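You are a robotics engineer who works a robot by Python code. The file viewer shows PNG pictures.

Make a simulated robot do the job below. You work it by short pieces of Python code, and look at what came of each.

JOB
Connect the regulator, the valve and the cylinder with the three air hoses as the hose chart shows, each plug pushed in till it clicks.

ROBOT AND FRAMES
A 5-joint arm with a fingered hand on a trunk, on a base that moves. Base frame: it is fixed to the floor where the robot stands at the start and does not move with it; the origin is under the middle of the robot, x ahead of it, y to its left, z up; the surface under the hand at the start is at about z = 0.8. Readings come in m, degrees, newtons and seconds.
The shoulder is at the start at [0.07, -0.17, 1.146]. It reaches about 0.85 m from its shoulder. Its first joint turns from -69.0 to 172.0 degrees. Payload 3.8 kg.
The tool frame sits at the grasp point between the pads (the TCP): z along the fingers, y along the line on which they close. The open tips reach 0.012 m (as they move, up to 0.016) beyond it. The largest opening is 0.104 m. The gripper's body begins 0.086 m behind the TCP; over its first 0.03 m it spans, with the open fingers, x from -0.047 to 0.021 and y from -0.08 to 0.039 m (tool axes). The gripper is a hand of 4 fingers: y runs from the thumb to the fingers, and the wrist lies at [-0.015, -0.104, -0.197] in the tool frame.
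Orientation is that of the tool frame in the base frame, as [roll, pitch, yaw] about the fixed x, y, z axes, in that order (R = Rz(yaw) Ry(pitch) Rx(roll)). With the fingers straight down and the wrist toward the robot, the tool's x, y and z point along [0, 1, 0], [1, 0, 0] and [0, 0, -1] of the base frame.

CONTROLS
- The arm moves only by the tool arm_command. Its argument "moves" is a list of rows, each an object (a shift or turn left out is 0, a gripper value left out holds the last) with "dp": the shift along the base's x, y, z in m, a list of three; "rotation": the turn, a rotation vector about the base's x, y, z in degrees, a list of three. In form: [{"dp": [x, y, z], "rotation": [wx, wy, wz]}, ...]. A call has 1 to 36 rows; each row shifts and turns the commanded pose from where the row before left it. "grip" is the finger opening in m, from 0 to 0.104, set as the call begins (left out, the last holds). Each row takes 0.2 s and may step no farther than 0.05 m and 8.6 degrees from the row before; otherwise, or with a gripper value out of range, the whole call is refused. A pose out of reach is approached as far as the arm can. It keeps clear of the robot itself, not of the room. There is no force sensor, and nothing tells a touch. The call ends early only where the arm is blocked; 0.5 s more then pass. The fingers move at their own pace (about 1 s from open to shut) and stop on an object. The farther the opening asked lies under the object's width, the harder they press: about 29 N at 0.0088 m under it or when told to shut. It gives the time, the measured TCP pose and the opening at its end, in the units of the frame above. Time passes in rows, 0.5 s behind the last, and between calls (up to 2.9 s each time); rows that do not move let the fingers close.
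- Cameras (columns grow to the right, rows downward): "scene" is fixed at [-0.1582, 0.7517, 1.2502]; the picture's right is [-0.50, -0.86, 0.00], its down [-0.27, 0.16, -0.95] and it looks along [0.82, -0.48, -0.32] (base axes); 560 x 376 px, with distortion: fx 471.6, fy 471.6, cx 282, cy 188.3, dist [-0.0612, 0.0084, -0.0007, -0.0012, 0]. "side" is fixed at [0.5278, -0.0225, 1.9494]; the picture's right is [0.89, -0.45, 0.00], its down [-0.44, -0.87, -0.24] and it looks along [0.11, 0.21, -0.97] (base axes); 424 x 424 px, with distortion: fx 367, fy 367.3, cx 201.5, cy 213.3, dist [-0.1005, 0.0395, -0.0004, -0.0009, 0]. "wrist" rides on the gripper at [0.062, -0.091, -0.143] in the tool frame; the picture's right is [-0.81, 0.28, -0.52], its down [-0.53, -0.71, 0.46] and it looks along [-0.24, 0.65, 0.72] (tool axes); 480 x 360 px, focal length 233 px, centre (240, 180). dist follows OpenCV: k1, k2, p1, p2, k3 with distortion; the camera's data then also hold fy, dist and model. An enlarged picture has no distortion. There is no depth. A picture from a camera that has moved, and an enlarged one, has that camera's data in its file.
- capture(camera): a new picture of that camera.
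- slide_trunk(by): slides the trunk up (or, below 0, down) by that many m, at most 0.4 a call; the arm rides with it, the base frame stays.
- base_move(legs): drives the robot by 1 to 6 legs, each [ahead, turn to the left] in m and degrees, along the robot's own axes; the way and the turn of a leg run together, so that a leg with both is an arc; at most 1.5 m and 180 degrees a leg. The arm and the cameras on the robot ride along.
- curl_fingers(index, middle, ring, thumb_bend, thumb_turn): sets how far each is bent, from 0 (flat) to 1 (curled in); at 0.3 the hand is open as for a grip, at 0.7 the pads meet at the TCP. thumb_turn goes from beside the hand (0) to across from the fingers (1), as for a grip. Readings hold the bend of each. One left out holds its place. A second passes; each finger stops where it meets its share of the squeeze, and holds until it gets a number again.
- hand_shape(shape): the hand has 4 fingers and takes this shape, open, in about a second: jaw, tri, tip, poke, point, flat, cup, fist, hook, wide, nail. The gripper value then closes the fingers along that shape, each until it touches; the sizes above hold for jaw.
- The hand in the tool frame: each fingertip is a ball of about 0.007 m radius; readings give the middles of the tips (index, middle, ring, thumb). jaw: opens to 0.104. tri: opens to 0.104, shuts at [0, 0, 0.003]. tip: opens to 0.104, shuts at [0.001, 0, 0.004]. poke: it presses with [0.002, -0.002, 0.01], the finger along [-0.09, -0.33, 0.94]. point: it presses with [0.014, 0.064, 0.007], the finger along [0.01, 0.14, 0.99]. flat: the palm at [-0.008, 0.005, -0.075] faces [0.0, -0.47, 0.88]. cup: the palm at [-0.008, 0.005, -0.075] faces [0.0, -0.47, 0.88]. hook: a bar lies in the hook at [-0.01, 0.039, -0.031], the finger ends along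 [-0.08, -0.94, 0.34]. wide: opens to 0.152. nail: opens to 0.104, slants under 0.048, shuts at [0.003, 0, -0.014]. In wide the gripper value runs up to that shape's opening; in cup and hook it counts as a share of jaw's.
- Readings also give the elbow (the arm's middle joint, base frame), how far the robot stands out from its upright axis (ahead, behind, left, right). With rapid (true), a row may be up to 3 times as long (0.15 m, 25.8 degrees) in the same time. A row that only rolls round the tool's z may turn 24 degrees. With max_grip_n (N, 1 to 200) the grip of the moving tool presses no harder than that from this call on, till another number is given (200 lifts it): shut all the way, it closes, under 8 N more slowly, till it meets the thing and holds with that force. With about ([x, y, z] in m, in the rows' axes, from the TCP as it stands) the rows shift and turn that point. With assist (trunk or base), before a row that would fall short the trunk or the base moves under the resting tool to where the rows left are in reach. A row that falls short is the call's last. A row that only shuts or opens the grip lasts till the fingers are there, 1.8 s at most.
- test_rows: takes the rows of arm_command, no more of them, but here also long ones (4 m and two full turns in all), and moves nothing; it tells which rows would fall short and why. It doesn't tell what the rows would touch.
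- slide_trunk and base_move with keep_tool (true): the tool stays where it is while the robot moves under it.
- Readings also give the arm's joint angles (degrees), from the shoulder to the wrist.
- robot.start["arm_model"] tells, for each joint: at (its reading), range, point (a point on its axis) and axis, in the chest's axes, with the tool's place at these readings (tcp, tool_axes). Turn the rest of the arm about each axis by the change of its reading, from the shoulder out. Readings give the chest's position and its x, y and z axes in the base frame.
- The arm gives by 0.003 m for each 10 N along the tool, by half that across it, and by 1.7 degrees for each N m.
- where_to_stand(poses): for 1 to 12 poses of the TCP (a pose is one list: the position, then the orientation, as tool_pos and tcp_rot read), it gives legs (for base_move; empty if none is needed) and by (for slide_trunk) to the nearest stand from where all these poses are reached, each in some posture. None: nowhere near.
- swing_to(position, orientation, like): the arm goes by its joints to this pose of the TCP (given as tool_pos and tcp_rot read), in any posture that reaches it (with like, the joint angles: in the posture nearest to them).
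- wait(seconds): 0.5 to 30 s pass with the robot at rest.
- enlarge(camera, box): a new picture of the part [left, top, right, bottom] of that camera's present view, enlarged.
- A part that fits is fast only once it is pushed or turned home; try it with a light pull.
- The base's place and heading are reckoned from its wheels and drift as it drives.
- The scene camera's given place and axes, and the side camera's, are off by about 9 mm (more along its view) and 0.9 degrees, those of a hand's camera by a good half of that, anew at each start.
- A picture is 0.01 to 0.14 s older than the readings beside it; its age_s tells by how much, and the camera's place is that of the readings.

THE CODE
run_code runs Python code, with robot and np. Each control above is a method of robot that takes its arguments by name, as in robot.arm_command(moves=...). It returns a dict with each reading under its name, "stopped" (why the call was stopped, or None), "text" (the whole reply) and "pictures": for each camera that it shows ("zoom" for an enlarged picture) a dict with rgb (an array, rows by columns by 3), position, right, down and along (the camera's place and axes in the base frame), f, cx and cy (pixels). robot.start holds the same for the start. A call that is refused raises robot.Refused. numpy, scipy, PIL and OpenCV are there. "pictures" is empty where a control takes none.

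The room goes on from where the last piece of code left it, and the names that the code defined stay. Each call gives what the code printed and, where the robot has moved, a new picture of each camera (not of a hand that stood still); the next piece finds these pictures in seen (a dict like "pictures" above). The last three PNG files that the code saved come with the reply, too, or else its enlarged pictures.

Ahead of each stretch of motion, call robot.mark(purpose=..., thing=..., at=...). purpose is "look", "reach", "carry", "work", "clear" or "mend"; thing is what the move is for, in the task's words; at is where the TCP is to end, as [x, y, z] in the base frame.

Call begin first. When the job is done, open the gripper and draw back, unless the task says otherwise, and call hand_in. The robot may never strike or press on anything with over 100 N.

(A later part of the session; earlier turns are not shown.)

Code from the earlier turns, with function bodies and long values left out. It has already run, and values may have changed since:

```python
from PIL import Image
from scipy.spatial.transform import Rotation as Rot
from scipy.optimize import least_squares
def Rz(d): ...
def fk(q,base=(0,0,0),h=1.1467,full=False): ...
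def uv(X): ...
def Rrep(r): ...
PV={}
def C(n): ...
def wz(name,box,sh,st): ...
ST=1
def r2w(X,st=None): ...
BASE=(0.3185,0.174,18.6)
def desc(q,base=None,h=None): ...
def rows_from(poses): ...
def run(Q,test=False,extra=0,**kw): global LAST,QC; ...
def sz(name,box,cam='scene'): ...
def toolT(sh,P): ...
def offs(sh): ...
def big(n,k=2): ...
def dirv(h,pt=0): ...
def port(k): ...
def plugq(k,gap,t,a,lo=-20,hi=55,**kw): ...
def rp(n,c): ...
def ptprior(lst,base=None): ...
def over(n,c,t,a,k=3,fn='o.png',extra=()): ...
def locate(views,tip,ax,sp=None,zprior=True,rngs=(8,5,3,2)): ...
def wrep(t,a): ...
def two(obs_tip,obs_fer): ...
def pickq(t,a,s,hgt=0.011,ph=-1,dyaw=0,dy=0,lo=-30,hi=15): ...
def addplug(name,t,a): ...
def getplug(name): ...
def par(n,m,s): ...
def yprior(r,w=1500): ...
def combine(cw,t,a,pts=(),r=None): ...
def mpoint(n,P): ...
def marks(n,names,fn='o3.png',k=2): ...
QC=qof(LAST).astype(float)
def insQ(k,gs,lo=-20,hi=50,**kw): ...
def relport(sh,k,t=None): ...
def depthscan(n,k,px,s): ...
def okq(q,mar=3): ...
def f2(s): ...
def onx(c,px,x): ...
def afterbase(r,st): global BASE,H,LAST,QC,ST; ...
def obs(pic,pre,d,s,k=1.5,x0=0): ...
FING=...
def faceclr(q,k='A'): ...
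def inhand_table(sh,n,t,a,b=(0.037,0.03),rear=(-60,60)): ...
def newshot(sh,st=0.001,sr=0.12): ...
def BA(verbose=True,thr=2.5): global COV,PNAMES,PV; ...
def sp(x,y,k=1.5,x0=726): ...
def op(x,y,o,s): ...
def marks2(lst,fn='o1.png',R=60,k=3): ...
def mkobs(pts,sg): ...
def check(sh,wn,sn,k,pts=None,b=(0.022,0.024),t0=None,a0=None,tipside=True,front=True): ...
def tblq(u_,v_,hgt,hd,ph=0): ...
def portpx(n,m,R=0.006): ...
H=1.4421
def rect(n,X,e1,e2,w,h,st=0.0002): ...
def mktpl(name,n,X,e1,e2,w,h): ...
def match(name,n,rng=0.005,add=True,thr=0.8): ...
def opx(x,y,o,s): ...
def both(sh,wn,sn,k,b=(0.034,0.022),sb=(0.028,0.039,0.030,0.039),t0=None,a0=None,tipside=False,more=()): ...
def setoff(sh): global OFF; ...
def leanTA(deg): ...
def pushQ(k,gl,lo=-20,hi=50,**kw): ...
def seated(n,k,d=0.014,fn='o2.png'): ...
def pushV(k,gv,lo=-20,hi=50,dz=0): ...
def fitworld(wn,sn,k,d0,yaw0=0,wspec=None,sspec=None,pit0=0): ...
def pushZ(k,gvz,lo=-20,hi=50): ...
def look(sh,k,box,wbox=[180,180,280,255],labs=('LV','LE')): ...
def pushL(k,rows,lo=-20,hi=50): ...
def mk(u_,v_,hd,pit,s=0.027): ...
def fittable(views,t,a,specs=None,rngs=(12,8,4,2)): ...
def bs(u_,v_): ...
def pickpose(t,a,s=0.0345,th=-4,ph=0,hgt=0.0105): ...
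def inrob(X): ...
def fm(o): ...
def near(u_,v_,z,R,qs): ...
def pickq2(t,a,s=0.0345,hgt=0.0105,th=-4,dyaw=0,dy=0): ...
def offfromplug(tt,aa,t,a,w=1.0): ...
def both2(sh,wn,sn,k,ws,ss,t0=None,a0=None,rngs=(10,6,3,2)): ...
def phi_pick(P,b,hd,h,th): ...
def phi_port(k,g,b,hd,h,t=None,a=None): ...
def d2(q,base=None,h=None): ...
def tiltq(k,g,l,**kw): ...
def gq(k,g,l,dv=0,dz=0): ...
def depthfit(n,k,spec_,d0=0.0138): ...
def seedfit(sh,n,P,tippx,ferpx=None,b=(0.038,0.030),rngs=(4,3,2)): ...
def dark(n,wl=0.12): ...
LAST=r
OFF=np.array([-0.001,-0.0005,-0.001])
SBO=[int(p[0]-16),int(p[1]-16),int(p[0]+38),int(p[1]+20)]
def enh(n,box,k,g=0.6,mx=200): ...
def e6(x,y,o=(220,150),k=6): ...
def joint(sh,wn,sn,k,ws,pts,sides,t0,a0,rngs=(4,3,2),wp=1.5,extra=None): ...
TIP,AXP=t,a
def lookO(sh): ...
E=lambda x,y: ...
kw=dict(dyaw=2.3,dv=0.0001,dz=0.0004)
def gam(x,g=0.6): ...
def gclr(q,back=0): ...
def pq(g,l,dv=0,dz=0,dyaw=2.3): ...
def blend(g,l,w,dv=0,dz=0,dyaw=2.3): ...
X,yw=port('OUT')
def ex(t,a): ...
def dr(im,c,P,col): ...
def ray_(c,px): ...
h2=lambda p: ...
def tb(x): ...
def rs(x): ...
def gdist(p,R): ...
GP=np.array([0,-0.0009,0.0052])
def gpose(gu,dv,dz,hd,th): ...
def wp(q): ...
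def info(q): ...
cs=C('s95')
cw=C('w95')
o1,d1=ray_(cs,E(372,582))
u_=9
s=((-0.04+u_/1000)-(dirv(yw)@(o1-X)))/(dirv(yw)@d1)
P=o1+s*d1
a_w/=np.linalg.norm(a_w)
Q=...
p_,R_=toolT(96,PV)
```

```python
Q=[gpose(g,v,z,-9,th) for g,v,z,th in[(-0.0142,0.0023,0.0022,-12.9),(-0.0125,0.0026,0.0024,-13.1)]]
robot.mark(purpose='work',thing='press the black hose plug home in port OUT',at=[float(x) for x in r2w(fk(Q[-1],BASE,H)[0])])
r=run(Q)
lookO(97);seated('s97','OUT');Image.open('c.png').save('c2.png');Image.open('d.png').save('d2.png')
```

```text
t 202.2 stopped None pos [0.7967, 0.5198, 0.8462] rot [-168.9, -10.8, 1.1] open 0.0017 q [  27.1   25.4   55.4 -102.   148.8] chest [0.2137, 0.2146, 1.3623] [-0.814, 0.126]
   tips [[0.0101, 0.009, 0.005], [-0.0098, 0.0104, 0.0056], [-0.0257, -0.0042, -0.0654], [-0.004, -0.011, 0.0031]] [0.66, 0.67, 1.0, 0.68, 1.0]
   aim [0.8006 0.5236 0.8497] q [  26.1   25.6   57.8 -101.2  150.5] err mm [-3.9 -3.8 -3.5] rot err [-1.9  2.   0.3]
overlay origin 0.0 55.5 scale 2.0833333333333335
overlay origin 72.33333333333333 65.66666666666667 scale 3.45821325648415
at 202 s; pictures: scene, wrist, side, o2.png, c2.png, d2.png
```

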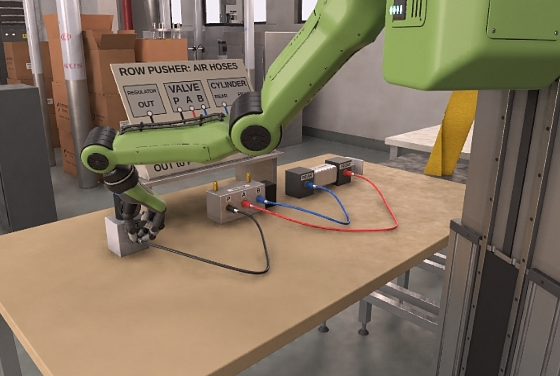

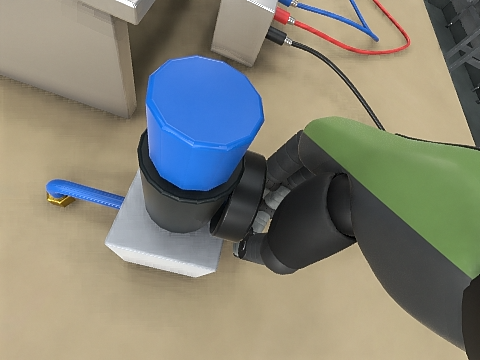

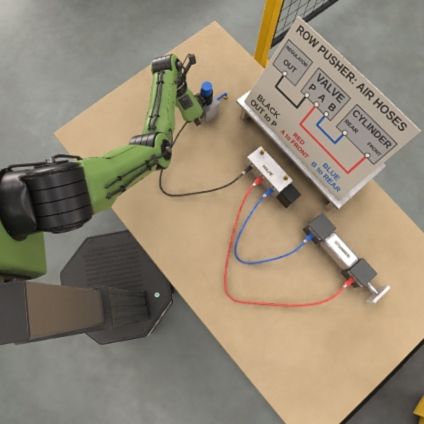

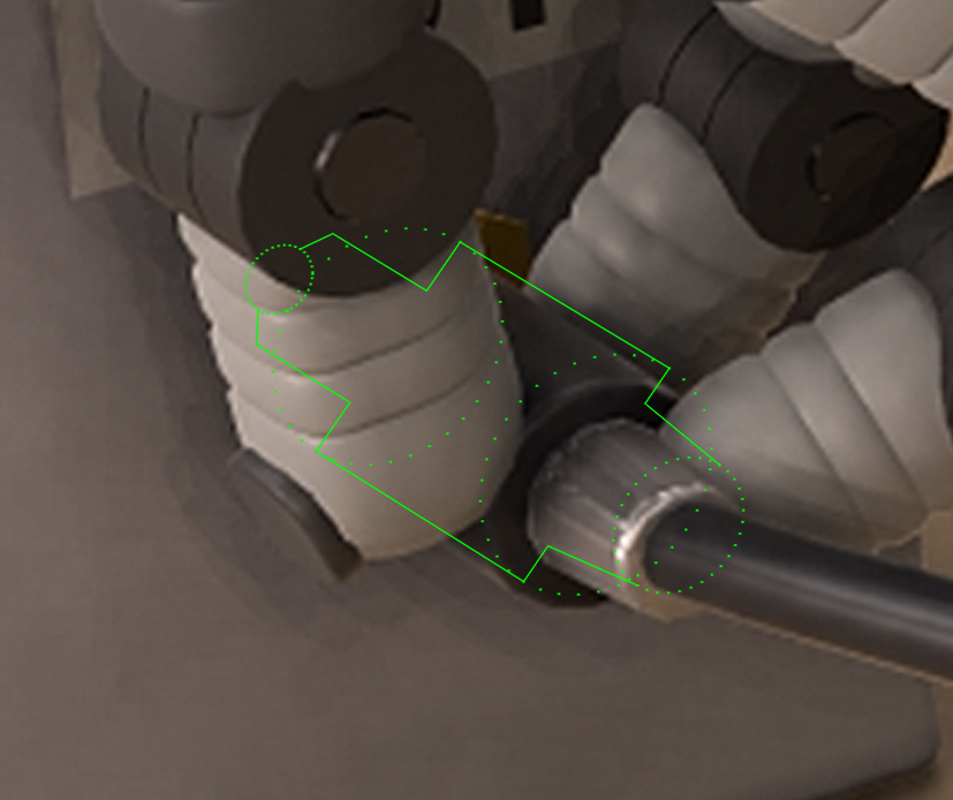

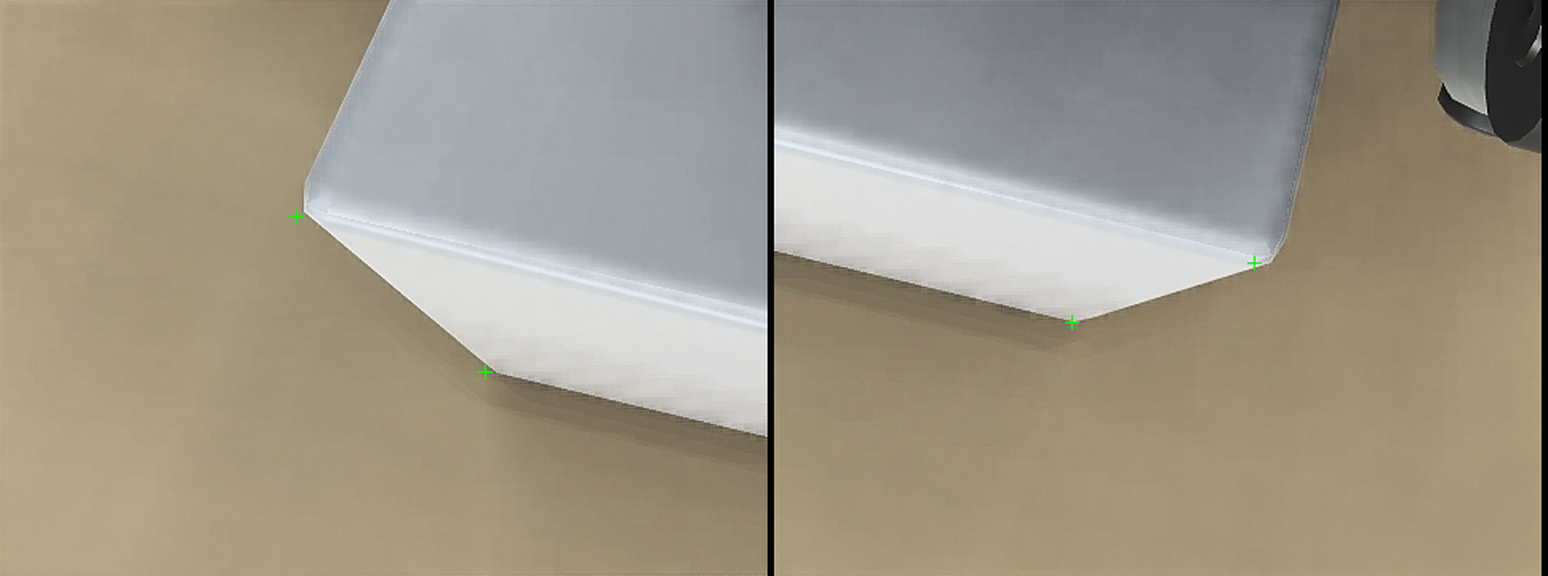

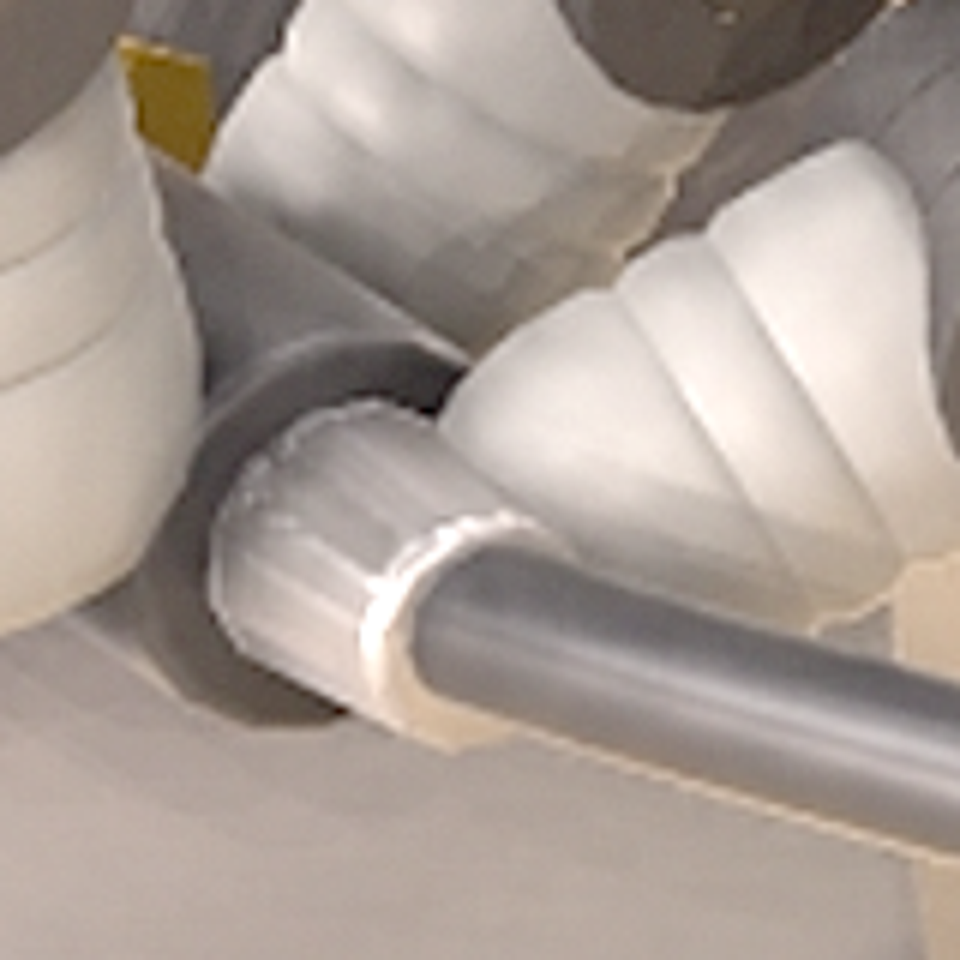

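```python
Q=[gpose(g,v,z,-9,th) for g,v,z,th in[(-0.017,0.0016,0.0021,-12.7),(-0.0215,0.0006,0.0018,-12.3),(-0.0245,0.0,0.0015,-12.0),(-0.0265,-0.0004,0.0013,-11.8)]]
for q in Q: print(desc(q))
robot.mark(purpose='work',thing='light pull on the black hose plug in port OUT',at=[float(x) for x in r2w(fk(Q[-1],BASE,H)[0])])
r=run(Q,grip=0,max_grip_n=15)
lookO(98);seated('s98','OUT');Image.open('c.png').save('c2.png');Image.open('d.png').save('d2.png')
```

```text
q [  25.7   25.4   58.6 -102.1  150.4] uvz [0.8911 0.3399 0.8494] head -11.7 th -12.4 phi 12.5
q [  25.2   25.3   59.4 -103.   150.3] uvz [0.8866 0.339  0.8492] head -11.5 th -12.0 phi 12.0
q [  25.    25.1   59.8 -103.6  150.3] uvz [0.8836 0.3384 0.8489] head -11.4 th -11.8 phi 11.7
q [  24.8   25.    60.1 -103.9  150.2] uvz [0.8816 0.3381 0.8487] head -11.3 th -11.6 phi 11.5
t 203.2 stopped None pos [0.7916, 0.5187, 0.8465] rot [-169.3, -10.6, 1.3] open 0.0005 q [  26.4   25.3   57.  -103.2  148.8] chest [0.2166, 0.215, 1.3614] [-0.814, 0.126]
   tips [[0.0122, 0.0074, 0.0058], [-0.007, 0.0101, 0.0035], [-0.0248, -0.0038, -0.0658], [-0.002, -0.0116, 0.0032]] [0.66, 0.68, 1.0, 0.68, 1.0]
   aim [0.7876 0.5179 0.8487] q [  24.8   25.    60.1 -103.9  150.2] err mm [ 4.   0.8 -2.2] rot err [-0.8  1.   0.2]
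overlay origin 0.0 55.5 scale 2.0833333333333335
overlay origin 72.33333333333333 65.66666666666667 scale 3.45821325648415
at 203 s; pictures: scene, wrist, side, o2.png, c2.png, d2.png
```

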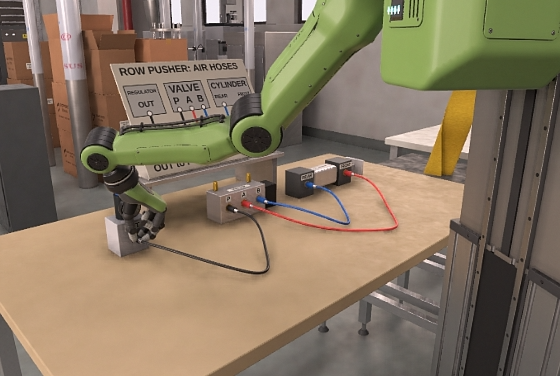

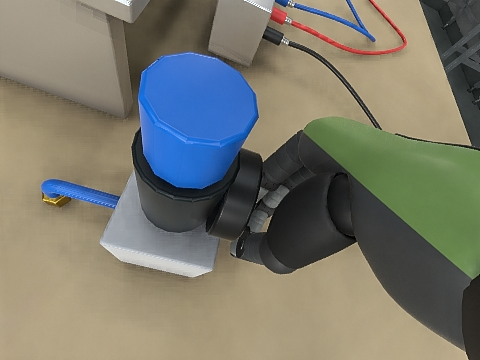

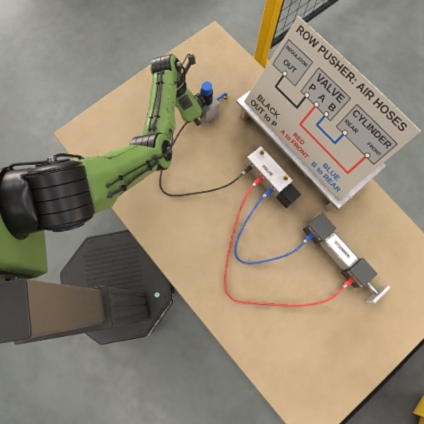

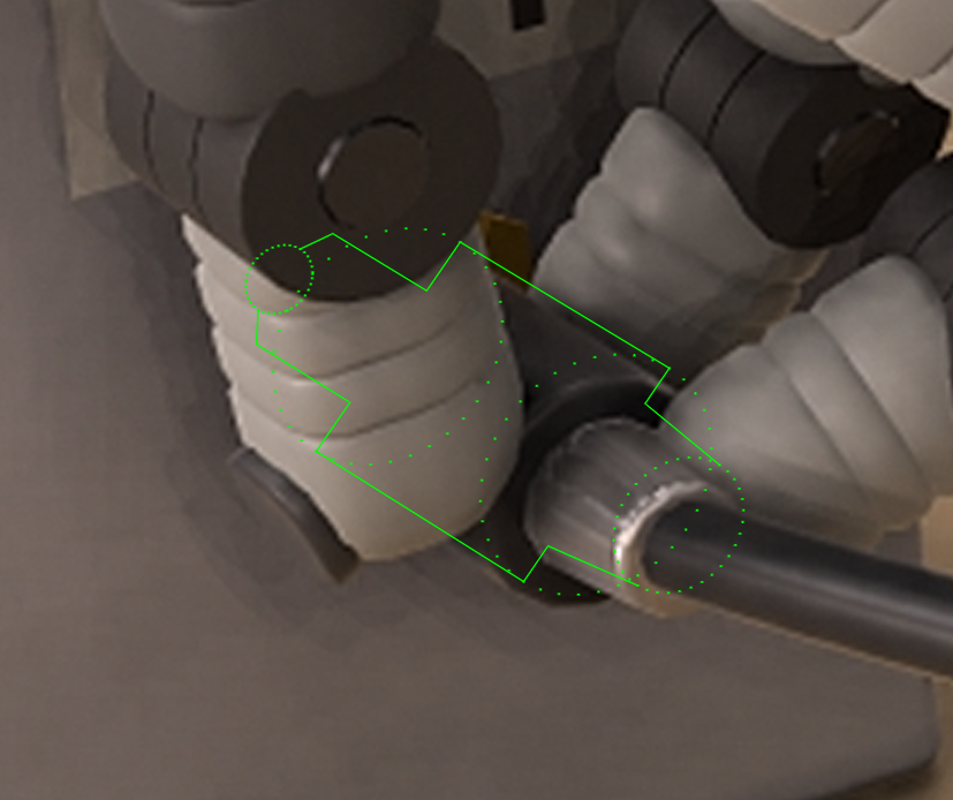

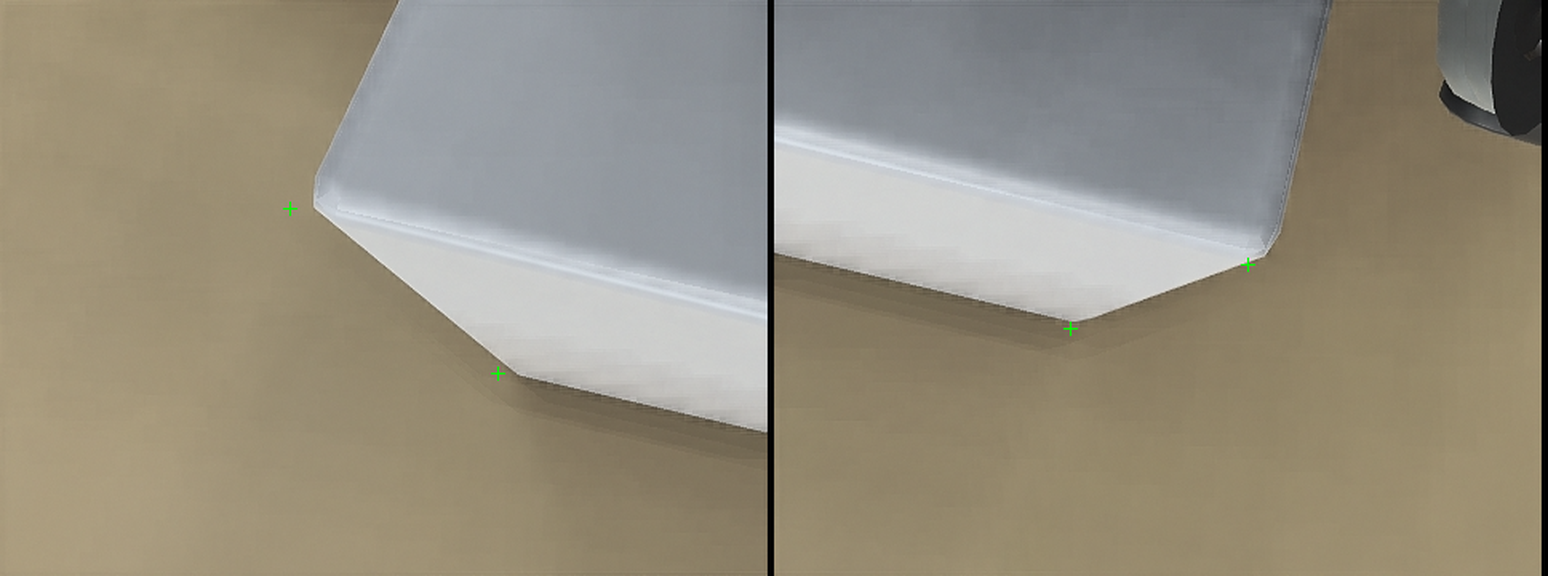

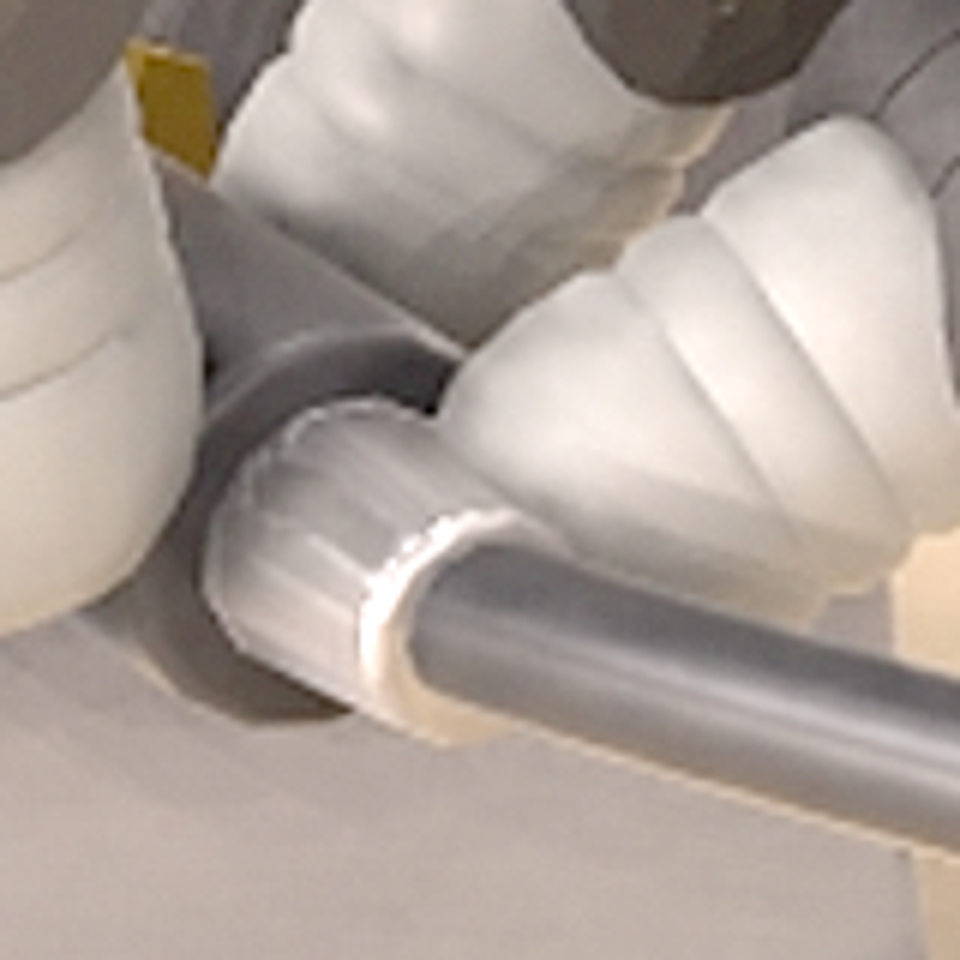

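```python
W1=[(-0.0265,-0.0004,0.0013,-9,-11.8),(-0.0265,-0.0004,0.0013,-9,-11.8),(-0.027,-0.0004,0.002,-9,-11.8),(-0.030,0,0.008,-9,-11.8),(-0.036,0,0.020,-9,-11.8),(-0.045,0,0.038,-9,-11.5)]
W2=[(-0.057,0,0.060,-9,-11),(-0.071,0,0.083,-9,-10.5),(-0.085,0,0.104,-9,-10),(-0.097,0,0.121,-9,-10),(-0.105,0,0.132,-9,-10)]
Q1=[gpose(*w) for w in W1];Q2=[gpose(*w) for w in W2]
for q in Q1+Q2: print(*info(q)[:3])
run(Q1+Q2,test=True)
```

```text
Traceback (most recent call last):
  File "code251", line 3, in <module>
    Q1=[gpose(*w) for w in W1];Q2=[gpose(*w) for w in W2]
        ~~~~~^^^^
  File "code244", line 6, in gpose
    return solve1(f,-10,45,step=1)[0][1]
           ~~~~~~~~~~~~~~~~~~~~~~~^^^
IndexError: list index out of range
at 203 s; pictures: none, as the robot has not moved
```

```python
for w in W1+W2:
    try: q=gpose(*w);print(w,*info(q)[:3])
    except Exception as e: print(w,'none')
```

```text
(-0.0265, -0.0004, 0.0013, -9, -11.8) q [  24.8   25.    60.1 -103.9  150.2] uvz [0.8816 0.3381 0.8487] head -11.3 th -11.6 phi 11.5 gauge 18.3
(-0.0265, -0.0004, 0.0013, -9, -11.8) q [  24.8   25.    60.1 -103.9  150.2] uvz [0.8816 0.3381 0.8487] head -11.3 th -11.6 phi 11.5 gauge 18.3
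(-0.027, -0.0004, 0.002, -9, -11.8) q [  24.8   25.    60.3 -104.2  150.2] uvz [0.8811 0.3381 0.8494] head -11.3 th -11.6 phi 11.4 gauge 18.8
(-0.03, 0, 0.008, -9, -11.8) q [  24.3   25.1   62.3 -105.9  150.3] uvz [0.8781 0.3385 0.8554] head -11.3 th -11.6 phi 11.2 gauge 22.2
(-0.036, 0, 0.02, -9, -11.8) q [  23.5   25.2   66.  -109.3  150.4] uvz [0.8721 0.3386 0.8674] head -11.2 th -11.6 phi 10.6 gauge 30.3
(-0.045, 0, 0.038, -9, -11.5) none
(-0.057, 0, 0.06, -9, -11) none
(-0.071, 0, 0.083, -9, -10.5) none
(-0.085, 0, 0.104, -9, -10) none
(-0.097, 0, 0.121, -9, -10) none
(-0.105, 0, 0.132, -9, -10) none
at 203 s; pictures: none, as the robot has not moved
```

```python
def freeq(gu,dv,dz,q0_):
    X,yw=port('OUT');Xw=X+Rz(yw)@np.array([gu,dv,dz]);Rref=wp(QC)[1]
    def rs(q):
        p,R=wp(q);return np.r_[(p+R@GP-Xw)*1000*3,np.degrees(Rot.from_matrix(R@Rref.T).as_rotvec())*0.3,max(0,-110-q[3])*5,(q-q0_)*0.05]
    return least_squares(rs,q0_).x
Q1=[gpose(*w) for w in W1[:5]];q=Q1[-1];Qr=[]
for w in[(-0.045,0.003,0.036),(-0.056,0.008,0.055),(-0.069,0.016,0.076),(-0.082,0.026,0.097),(-0.093,0.036,0.115),(-0.100,0.043,0.127)]:
    q=freeq(*w,q);Qr.append(q);p,R=wp(q);print(*info(q)[:3],'cam',uv(p+R@np.array([0.062,-0.091,-0.143])).round(3),'wrist',uv(p+R@np.array([-0.015,-0.104,-0.197])).round(3))
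run(Q1+Qr,test=True)
```

```text
q [  17.4   25.6   78.7 -110.   152.3] uvz [0.8629 0.3415 0.8832] head -9.2 th -16.1 phi 14.9 gauge 50.1 cam [0.886 0.387 1.053] wrist [0.798 0.4   1.085]
q [  12.3   26.1   89.7 -110.1  154.3] uvz [0.8517 0.3461 0.9019] head -8.0 th -20.0 phi 19.6 gauge 72.6 cam [0.859 0.381 1.076] wrist [0.768 0.388 1.102]
q [   8.7   26.4   98.8 -110.1  156.2] uvz [0.8386 0.3538 0.9226] head -7.5 th -23.0 phi 24.4 gauge 97.4 cam [0.833 0.376 1.099] wrist [0.74  0.378 1.119]
q [   6.3   26.3  106.1 -110.1  157.6] uvz [0.8255 0.3636 0.9432] head -7.5 th -25.2 phi 29.1 gauge 122.1 cam [0.811 0.373 1.121] wrist [0.718 0.37  1.136]
q [   5.1   26.   111.3 -110.1  158.5] uvz [0.8146 0.3734 0.961 ] head -7.7 th -26.5 phi 33.2 gauge 143.1 cam [0.795 0.372 1.138] wrist [0.701 0.366 1.151]
q [   4.6   25.7  114.4 -110.1  158.9] uvz [0.8076 0.3802 0.9728] head -8.0 th -27.2 phi 35.8 gauge 156.8 cam [0.785 0.371 1.149] wrist [0.691 0.363 1.16 ]
10 would fall short: row 8 (row 8: the arm can't take that pose from this posture; short by 0.026 m and 5.0 degrees; the last pose is in reach with the trunk moved by 0.05 m; with assist the robot looks for a place from which the rows are in reach)
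fingertips at the last pose, as now bent (base frame): [[0.726, 0.541, 0.968], [0.709, 0.537, 0.959], [0.667, 0.504, 1.01], [0.706, 0.554, 0.974]]
at 203 s; pictures: scene, wrist, side
```

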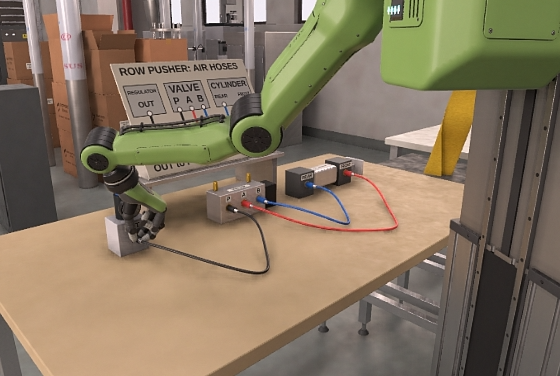

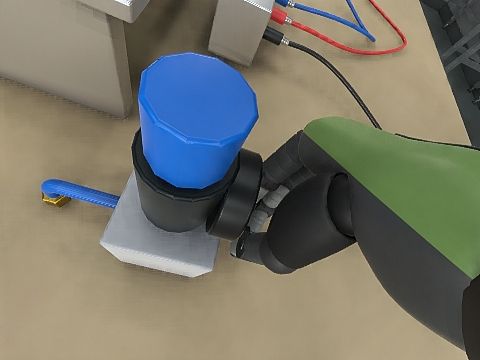

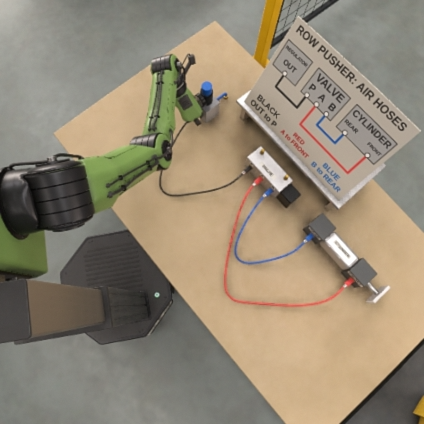

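```python
q=Q1[-1];Qr=[]
for w in[(-0.044,0.006,0.036),(-0.053,0.018,0.054),(-0.064,0.036,0.073),(-0.075,0.057,0.091),(-0.085,0.077,0.106),(-0.091,0.090,0.115)]:
    q=freeq(*w,q);Qr.append(q);p,R=wp(q);print(*info(q)[:3],'cam',uv(p+R@np.array([0.062,-0.091,-0.143])).round(3),'wrist',uv(p+R@np.array([-0.015,-0.104,-0.197])).round(3))
run(Q1+Qr,test=True)
```

```text
q [  18.2   25.4   77.6 -110.   152.1] uvz [0.8639 0.3445 0.8832] head -9.4 th -15.6 phi 14.8 gauge 49.1 cam [0.888 0.39  1.053] wrist [0.8   0.404 1.086]
q [  14.8   25.4   86.6 -110.1  153.6] uvz [0.8548 0.3561 0.9009] head -8.4 th -18.7 phi 19.5 gauge 70.0 cam [0.866 0.391 1.075] wrist [0.776 0.398 1.103]
q [  13.2   24.7   93.5 -110.1  154.8] uvz [0.8438 0.3738 0.9196] head -8.2 th -20.7 phi 24.4 gauge 94.1 cam [0.846 0.395 1.096] wrist [0.754 0.398 1.12 ]
q [  12.9   23.4   98.2 -110.1  155.4] uvz [0.8329 0.3945 0.9374] head -8.3 th -21.6 phi 29.0 gauge 118.4 cam [0.83  0.403 1.115] wrist [0.738 0.401 1.137]
q [  13.5   22.   101.3 -110.1  155.7] uvz [0.8231 0.4143 0.9521] head -8.5 th -21.7 phi 32.9 gauge 140.0 cam [0.818 0.411 1.13 ] wrist [0.725 0.407 1.151]
q [  14.1   21.   102.7 -110.1  155.8] uvz [0.8172 0.4272 0.961 ] head -8.7 th -21.6 phi 35.2 gauge 153.3 cam [0.812 0.418 1.139] wrist [0.719 0.411 1.159]
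10 would fall short: row 8 (row 8: the arm can't take that pose from this posture; short by 0.018 m and 4.0 degrees; the last pose is in reach with the trunk moved by 0.05 m; with assist the robot looks for a place from which the rows are in reach)
fingertips at the last pose, as now bent (base frame): [[0.725, 0.588, 0.955], [0.707, 0.585, 0.948], [0.67, 0.553, 1.003], [0.706, 0.602, 0.962]]
at 203 s; pictures: scene, wrist, side
```

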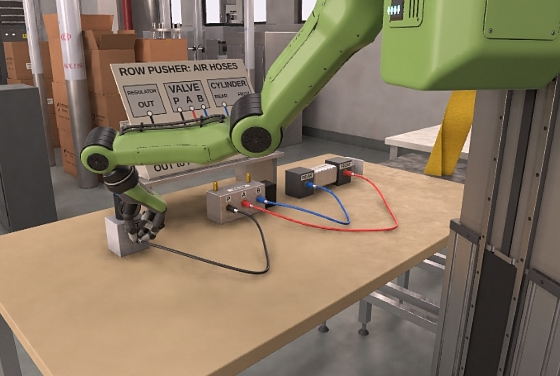

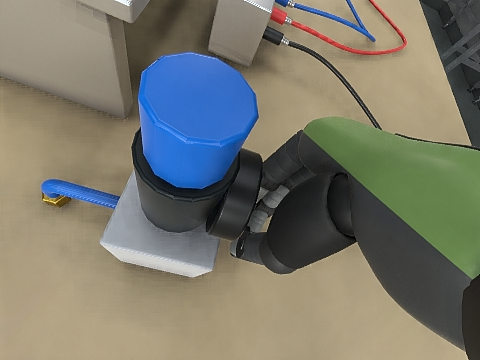

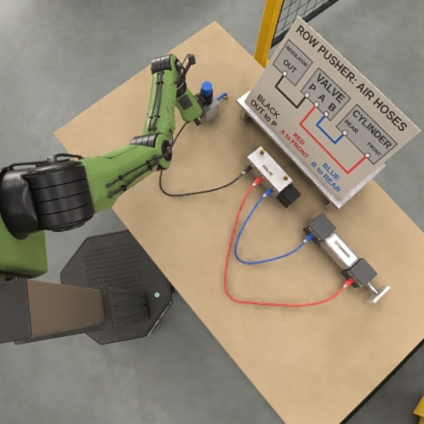

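```python
q=Q1[-1];Qr=[]
for w in[(-0.045,0.003,0.036),(-0.056,0.008,0.052)]:
    q=freeq(*w,q);Qr.append(q)
QQ=Q1[2:]+Qr
rows=[dict(dp=[0,0,0])]*2+rows_from([fk(q,BASE,H) for q in QQ])
for r_ in rows: print(np.round(r_['dp'],4),np.round(r_.get('rotation',[0,0,0]),1))
print(robot.test_rows(moves=rows)['text'][:300])
```

```text
[0 0 0] [0 0 0]
[0 0 0] [0 0 0]
[-0.003  -0.0002  0.006 ] [-0.2 -0.  -0. ]
[-0.0059 -0.0012  0.012 ] [-0.5 -0.  -0. ]
[-0.0097  0.0009  0.0158] [ 4.3 -4.3  3. ]
[-0.0119  0.0022  0.0157] [ 4.3 -3.2  2.4]
every row is in reach
fingertips at the last pose, as now bent (base frame): [[0.776, 0.515, 0.893], [0.758, 0.511, 0.887], [0.72, 0.498, 0.949], [0.759, 0.531, 0.896]]
at 203 s; pictures: scene, wrist, side
```

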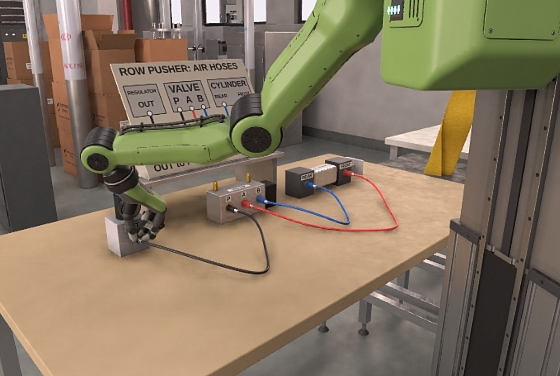

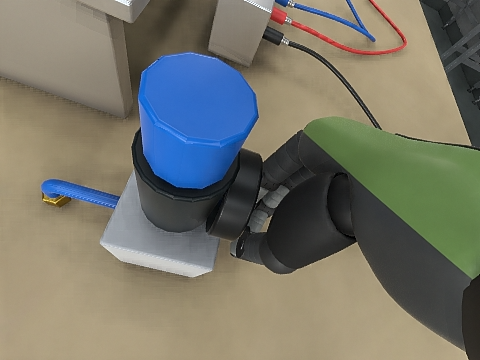

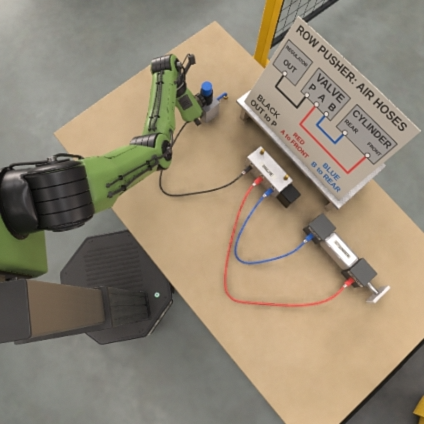

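```python
obs('w97a','reg:',dict(tbl=(299,206),bbl=(489,372)),2.0,k=1.6)
obs('w97b','reg:',dict(tfl=(1278,263),bfl=(1075,324)),2.0,k=1.6,x0=774.4)
obs('w98a','reg:',dict(tbl=(309,202),bbl=(511,374)),2.0,k=1.6)
obs('w98b','reg:',dict(tfl=(1273,256),bfl=(1077,324)),2.0,k=1.6,x0=774.4)
BA()
OFFk=OFF.copy();OFF=np.array([0.0003,-0.0017,-0.0031]);q90=tiltq('OUT',0.002,3.2,dyaw=2.3);OFF=OFFk;print(q90.round(1))
calls=[(tiltq('OUT',0.0012,3.2,**kw),tiltq('OUT',-0.0035,3.6,**kw)),
(blend(-0.005,4.6,0.1,dv=0.0002),blend(-0.0095,8,0.7,dv=0.0002)),
(blend(-0.01,8.3,0.9,dv=0.0015),blend(-0.015,10.2,1,dv=0.0028,dz=0.0003)),
(blend(-0.0168,10.7,1,dv=0.0031,dz=0.0008),blend(-0.0225,12.1,1,dv=0.0038,dz=0.0013)),
(gpose(-0.0215,0.0009,0.0003,-11.3,-5.3),gpose(-0.026,0,0.0002,-9,-12.7)),
(gpose(-0.0255,0,0.0009,-9,-12.7),gpose(-0.016,0.0019,0.002,-9,-12.7)),
(gpose(-0.0142,0.0023,0.0022,-9,-12.9),gpose(-0.0125,0.0026,0.0024,-9,-13.1)),
(gpose(-0.017,0.0016,0.0021,-9,-12.7),gpose(-0.0265,-0.0004,0.0013,-9,-11.8))]
pc,Rc=fk(q90,BASE,H)
for sh,(qa,qb) in zip(range(91,99),calls):
    (pa,Ra),(pb,Rb)=fk(qa,BASE,H),fk(qb,BASE,H);pc=pc+pb-pa;Rc=Rb@Ra.T@Rc
    p_,R_=toolT(sh,PV);Gc=Rz(-yw)@(r2w(pc+OFF+Rc@GP)-X)*1000;Ga=Rz(-yw)@(p_+R_@GP-X)*1000
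    print(sh,'cmd',Gc.round(1),'actual',Ga.round(1),'give',(Ga-Gc).round(1))
PC,RC=pc,Rc
o=least_squares(lambda q:np.r_[(fk(q,BASE,H)[0]-PC)*1000,np.degrees(Rot.from_matrix(fk(q,BASE,H)[1]@RC.T).as_rotvec())],QC);print(o.x.round(1),o.fun.round(2),desc(o.x));QT=o.x
print(np.degrees(Rot.from_matrix(Rrep(LAST)@RC.T).as_rotvec()).round(1),((np.array(LAST['tool_pos'])-PC)*1000).round(1))
```

```text
cost 386.3 n 860
[  39.6   24.5   33.3 -104.3  140. ]
91 cmd [-33.8  -1.8  -2. ] actual [-34.6  -1.2  -1.7] give [-0.9  0.6  0.3]
92 cmd [-29.2  -1.9  -0.9] actual [-30.9  -2.1  -0.4] give [-1.7 -0.2  0.6]
93 cmd [-24.2  -0.6  -0.1] actual [-27.   -1.2  -0.7] give [-2.7 -0.5 -0.6]
94 cmd [-18.5   0.1   0.4] actual [-25.5  -1.7  -0.1] give [-7.  -1.7 -0.5]
95 cmd [-23.   -0.9   0.3] actual [-24.6  -0.8  -0.4] give [-1.6  0.1 -0.6]
96 cmd [-13.5   1.    1.4] actual [-19.1  -0.    1. ] give [-5.6 -1.1 -0.4]
97 cmd [-11.8   1.3   1.6] actual [-18.7   0.2   1.6] give [-6.9 -1.2  0.1]
98 cmd [-21.3  -0.7   0.8] actual [-20.8  -0.5   0.8] give [0.5 0.2 0. ]
[  26.7   25.3   56.7 -103.2  148.7] [ 0.    0.06 -0.02 -0.47 -0.36  0.06] q [  26.7   25.3   56.7 -103.2  148.7] uvz [0.887  0.3379 0.8481] head -11.0 th -10.5 phi 10.8
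[-0.5 -0.4  0. ] [-1.2 -0.1 -1.6]
at 203 s; pictures: none, as the robot has not moved
```

```python
QC=QT.copy()
Q=[QC]+[gpose(g,v,z,-8.8,th) for g,v,z,th in[(-0.0235,-0.0009,0.0008,-10.7),(-0.0258,-0.0012,0.0008,-10.6),(-0.0275,-0.0014,0.0008,-10.5)]]
for q in Q: print(desc(q))
robot.mark(purpose='work',thing='light pull on the black hose plug in port OUT',at=[float(x) for x in r2w(fk(Q[-1],BASE,H)[0])])
r=run(Q)
lookO(99);seated('s99','OUT');Image.open('c.png').save('c2.png');Image.open('d.png').save('d2.png')
```

```text
q [  26.7   25.3   56.7 -103.2  148.7] uvz [0.887  0.3379 0.8481] head -11.0 th -10.5 phi 10.8
q [  26.2   25.2   57.7 -103.7  148.7] uvz [0.8846 0.3376 0.8483] head -10.8 th -10.5 phi 10.7
q [  25.9   25.1   58.2 -104.1  148.8] uvz [0.8824 0.3373 0.8483] head -10.7 th -10.4 phi 10.6
q [  25.7   25.    58.6 -104.4  148.9] uvz [0.8807 0.3371 0.8483] head -10.7 th -10.3 phi 10.4
t 204.0 stopped None pos [0.7917, 0.5179, 0.8457] rot [-169.4, -10.5, 1.7] open 0.0002 q [  25.7   25.3   58.4 -103.9  148.6] chest [0.2186, 0.2153, 1.3611] [-0.814, 0.126]
   tips [[0.0122, 0.0074, 0.0058], [-0.0067, 0.0093, 0.0048], [-0.0248, -0.0038, -0.0658], [-0.0012, -0.0122, 0.0031]] [0.66, 0.68, 1.0, 0.68, 1.0]
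   aim [0.7868 0.5167 0.8483] q [  25.7   25.    58.6 -104.4  148.9] err mm [ 4.9  1.2 -2.6] rot err [ 0.2 -0.2  0.1]
overlay origin 0.0 55.0 scale 2.0833333333333335
overlay origin 72.33333333333333 65.66666666666667 scale 3.45821325648415
at 204 s; pictures: scene, wrist, side, o2.png, c2.png, d2.png
```

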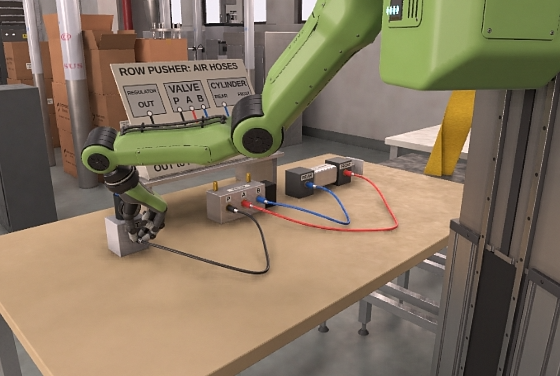

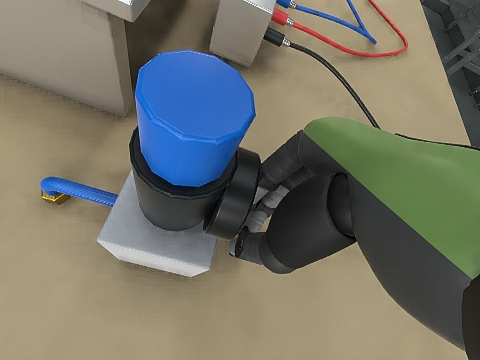

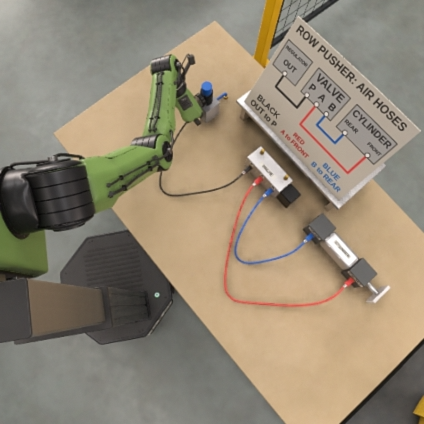

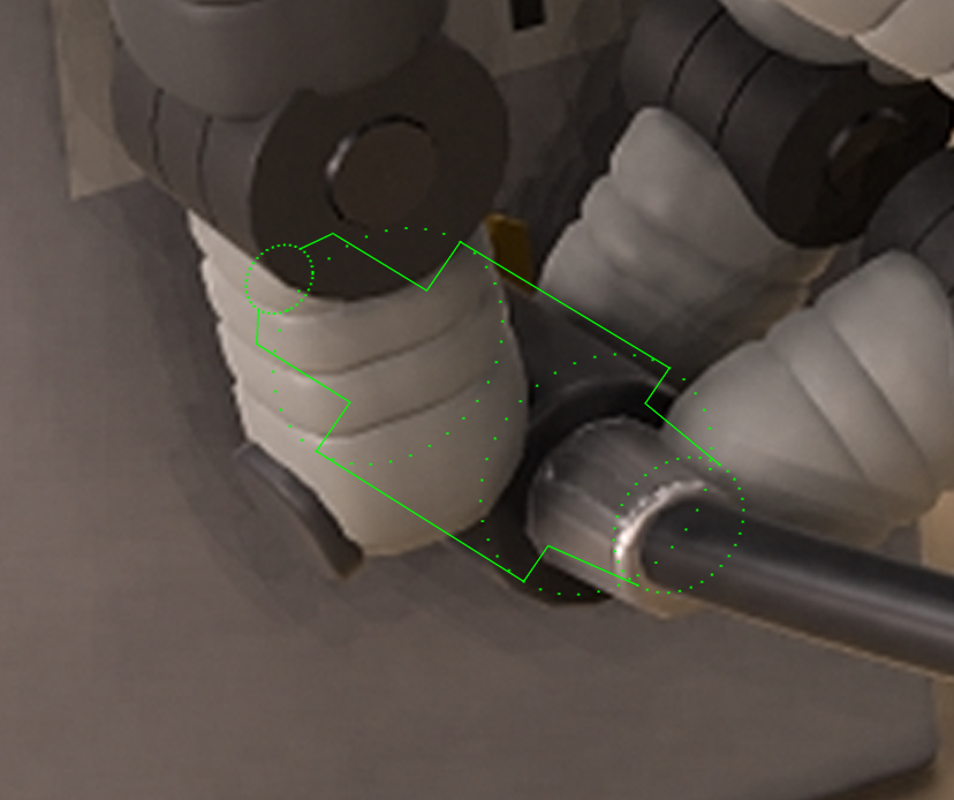

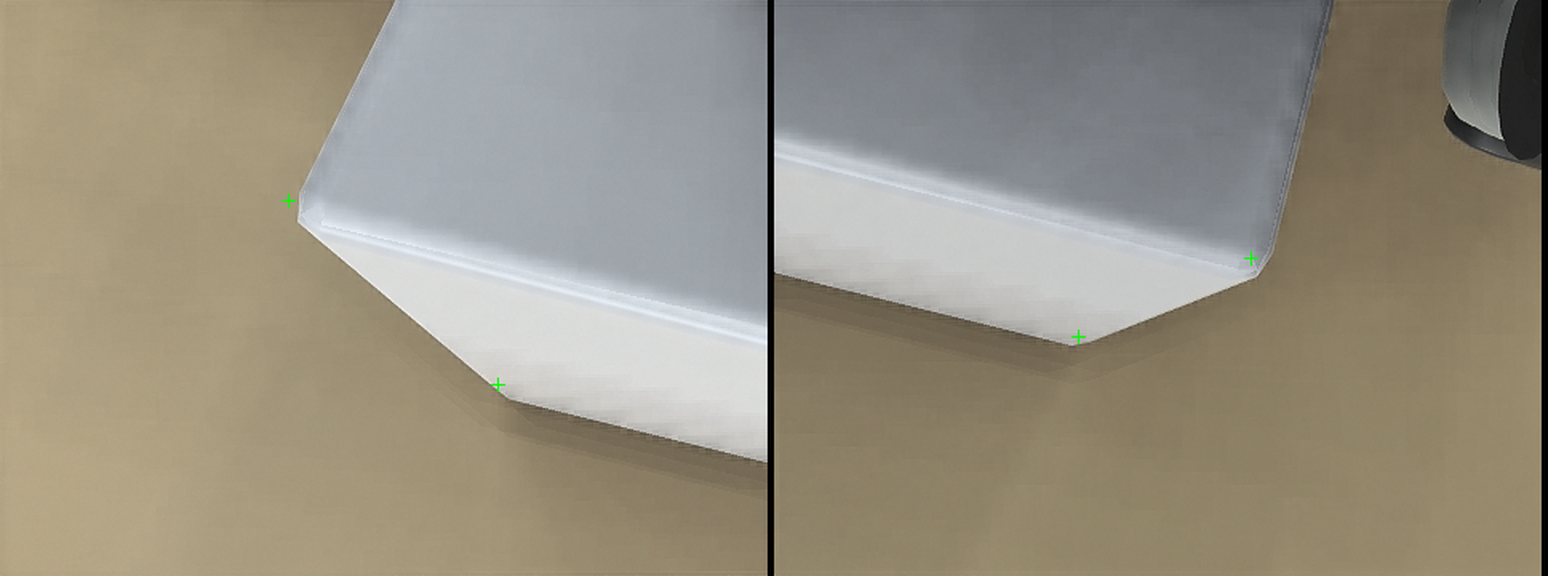

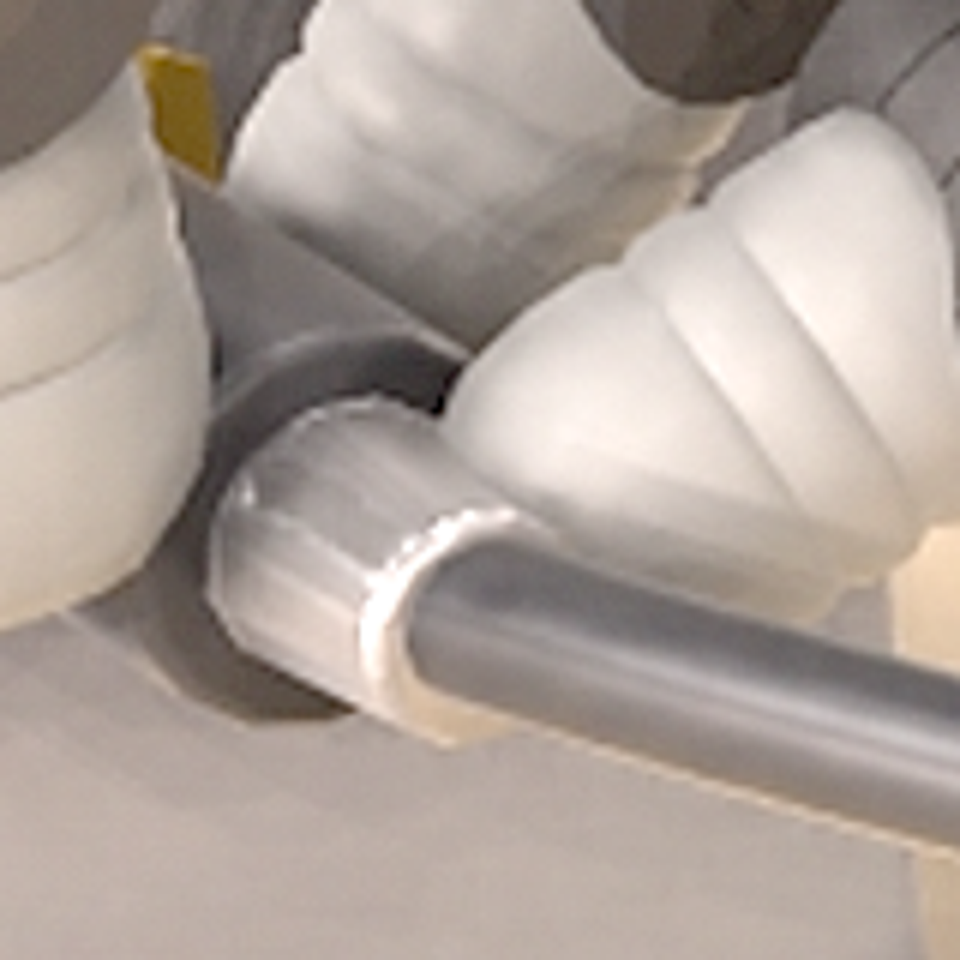

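```python
Q=[QC,QC,QC]+[gpose(*w) for w in[(-0.0285,-0.0012,0.003,-8.8,-10.7),(-0.031,-0.0008,0.009,-8.8,-11.2),(-0.036,0,0.020,-9,-12.3)]]
q=Q[-1]
for w in[(-0.045,0.003,0.036),(-0.056,0.008,0.052)]:
    q=freeq(*w,q);Q.append(q)
for q in Q: print(*info(q)[:3])
rows=rows_from([fk(q,BASE,H) for q in Q]);tx=robot.test_rows(moves=rows)['text'];print(tx[:80])
assert 'every row is in reach' in tx
robot.mark(purpose='clear',thing='let go of the black hose plug in port OUT',at=[float(x) for x in r2w(fk(Q[-1],BASE,H)[0])])
r=run(Q,grip=0.026)
sz('s100',SBO);seated('s100','OUT');Image.fromarray(gam(big('s100',2),0.6)).save('d2.png')
a=robot.enlarge(camera='wrist',box=[110,190,250,295])['pictures']['zoom']['rgb'];Image.fromarray(gam(a,0.6)).resize((960,720),Image.LANCZOS).save('a.png')
```

```text
q [  25.7   25.    58.6 -104.4  148.9] uvz [0.8807 0.3371 0.8483] head -10.7 th -10.3 phi 10.4 gauge 17.5
q [  25.7   25.    58.6 -104.4  148.9] uvz [0.8807 0.3371 0.8483] head -10.7 th -10.3 phi 10.4 gauge 17.5
q [  25.7   25.    58.6 -104.4  148.9] uvz [0.8807 0.3371 0.8483] head -10.7 th -10.3 phi 10.4 gauge 17.5
q [  25.3   25.    59.6 -105.   149.1] uvz [0.8796 0.3373 0.8505] head -10.7 th -10.5 phi 10.5 gauge 18.8
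q [  24.5   25.1   62.1 -106.5  149.6] uvz [0.8771 0.3377 0.8565] head -10.8 th -11.0 phi 10.6 gauge 22.6
q [  23.1   25.2   66.8 -109.2  150.9] uvz [0.872  0.3385 0.8674] head -11.3 th -12.1 phi 11.0 gauge 31.0
q [  17.4   25.7   78.8 -110.   151.2] uvz [0.8629 0.3414 0.8832] head -8.1 th -15.7 phi 14.6 gauge 50.0
q [  12.7   26.    88.7 -110.1  153.1] uvz [0.8517 0.3462 0.8989] head -7.0 th -19.2 phi 18.8 gauge 70.8
every row is in reach
fingertips at the last pose, as now bent (base frame): [[0
t 206.6 stopped None pos [0.7553, 0.5189, 0.8963] rot [-161.2, -19.3, 5.6] open 0.0253 q [  12.2   26.1   89.1 -109.9  153.1] chest [0.2154, 0.2157, 1.3623] [-0.814, 0.126]
   tips [[0.009, 0.0207, 0.0038], [-0.009, 0.0202, 0.0034], [-0.0252, -0.007, -0.0563], [-0.0006, -0.0211, 0.0026]] [0.59, 0.6, 0.95, 0.6, 1.0]
   aim [0.7565 0.5193 0.8989] q [  12.7   26.    88.7 -110.1  153.1] err mm [-1.2 -0.4 -2.6] rot err [ 0.1 -0.1  0.3]
overlay origin 72.33333333333333 65.66666666666667 scale 3.45821325648415
at 207 s; pictures: scene, wrist, side, o2.png, d2.png, a.png
```

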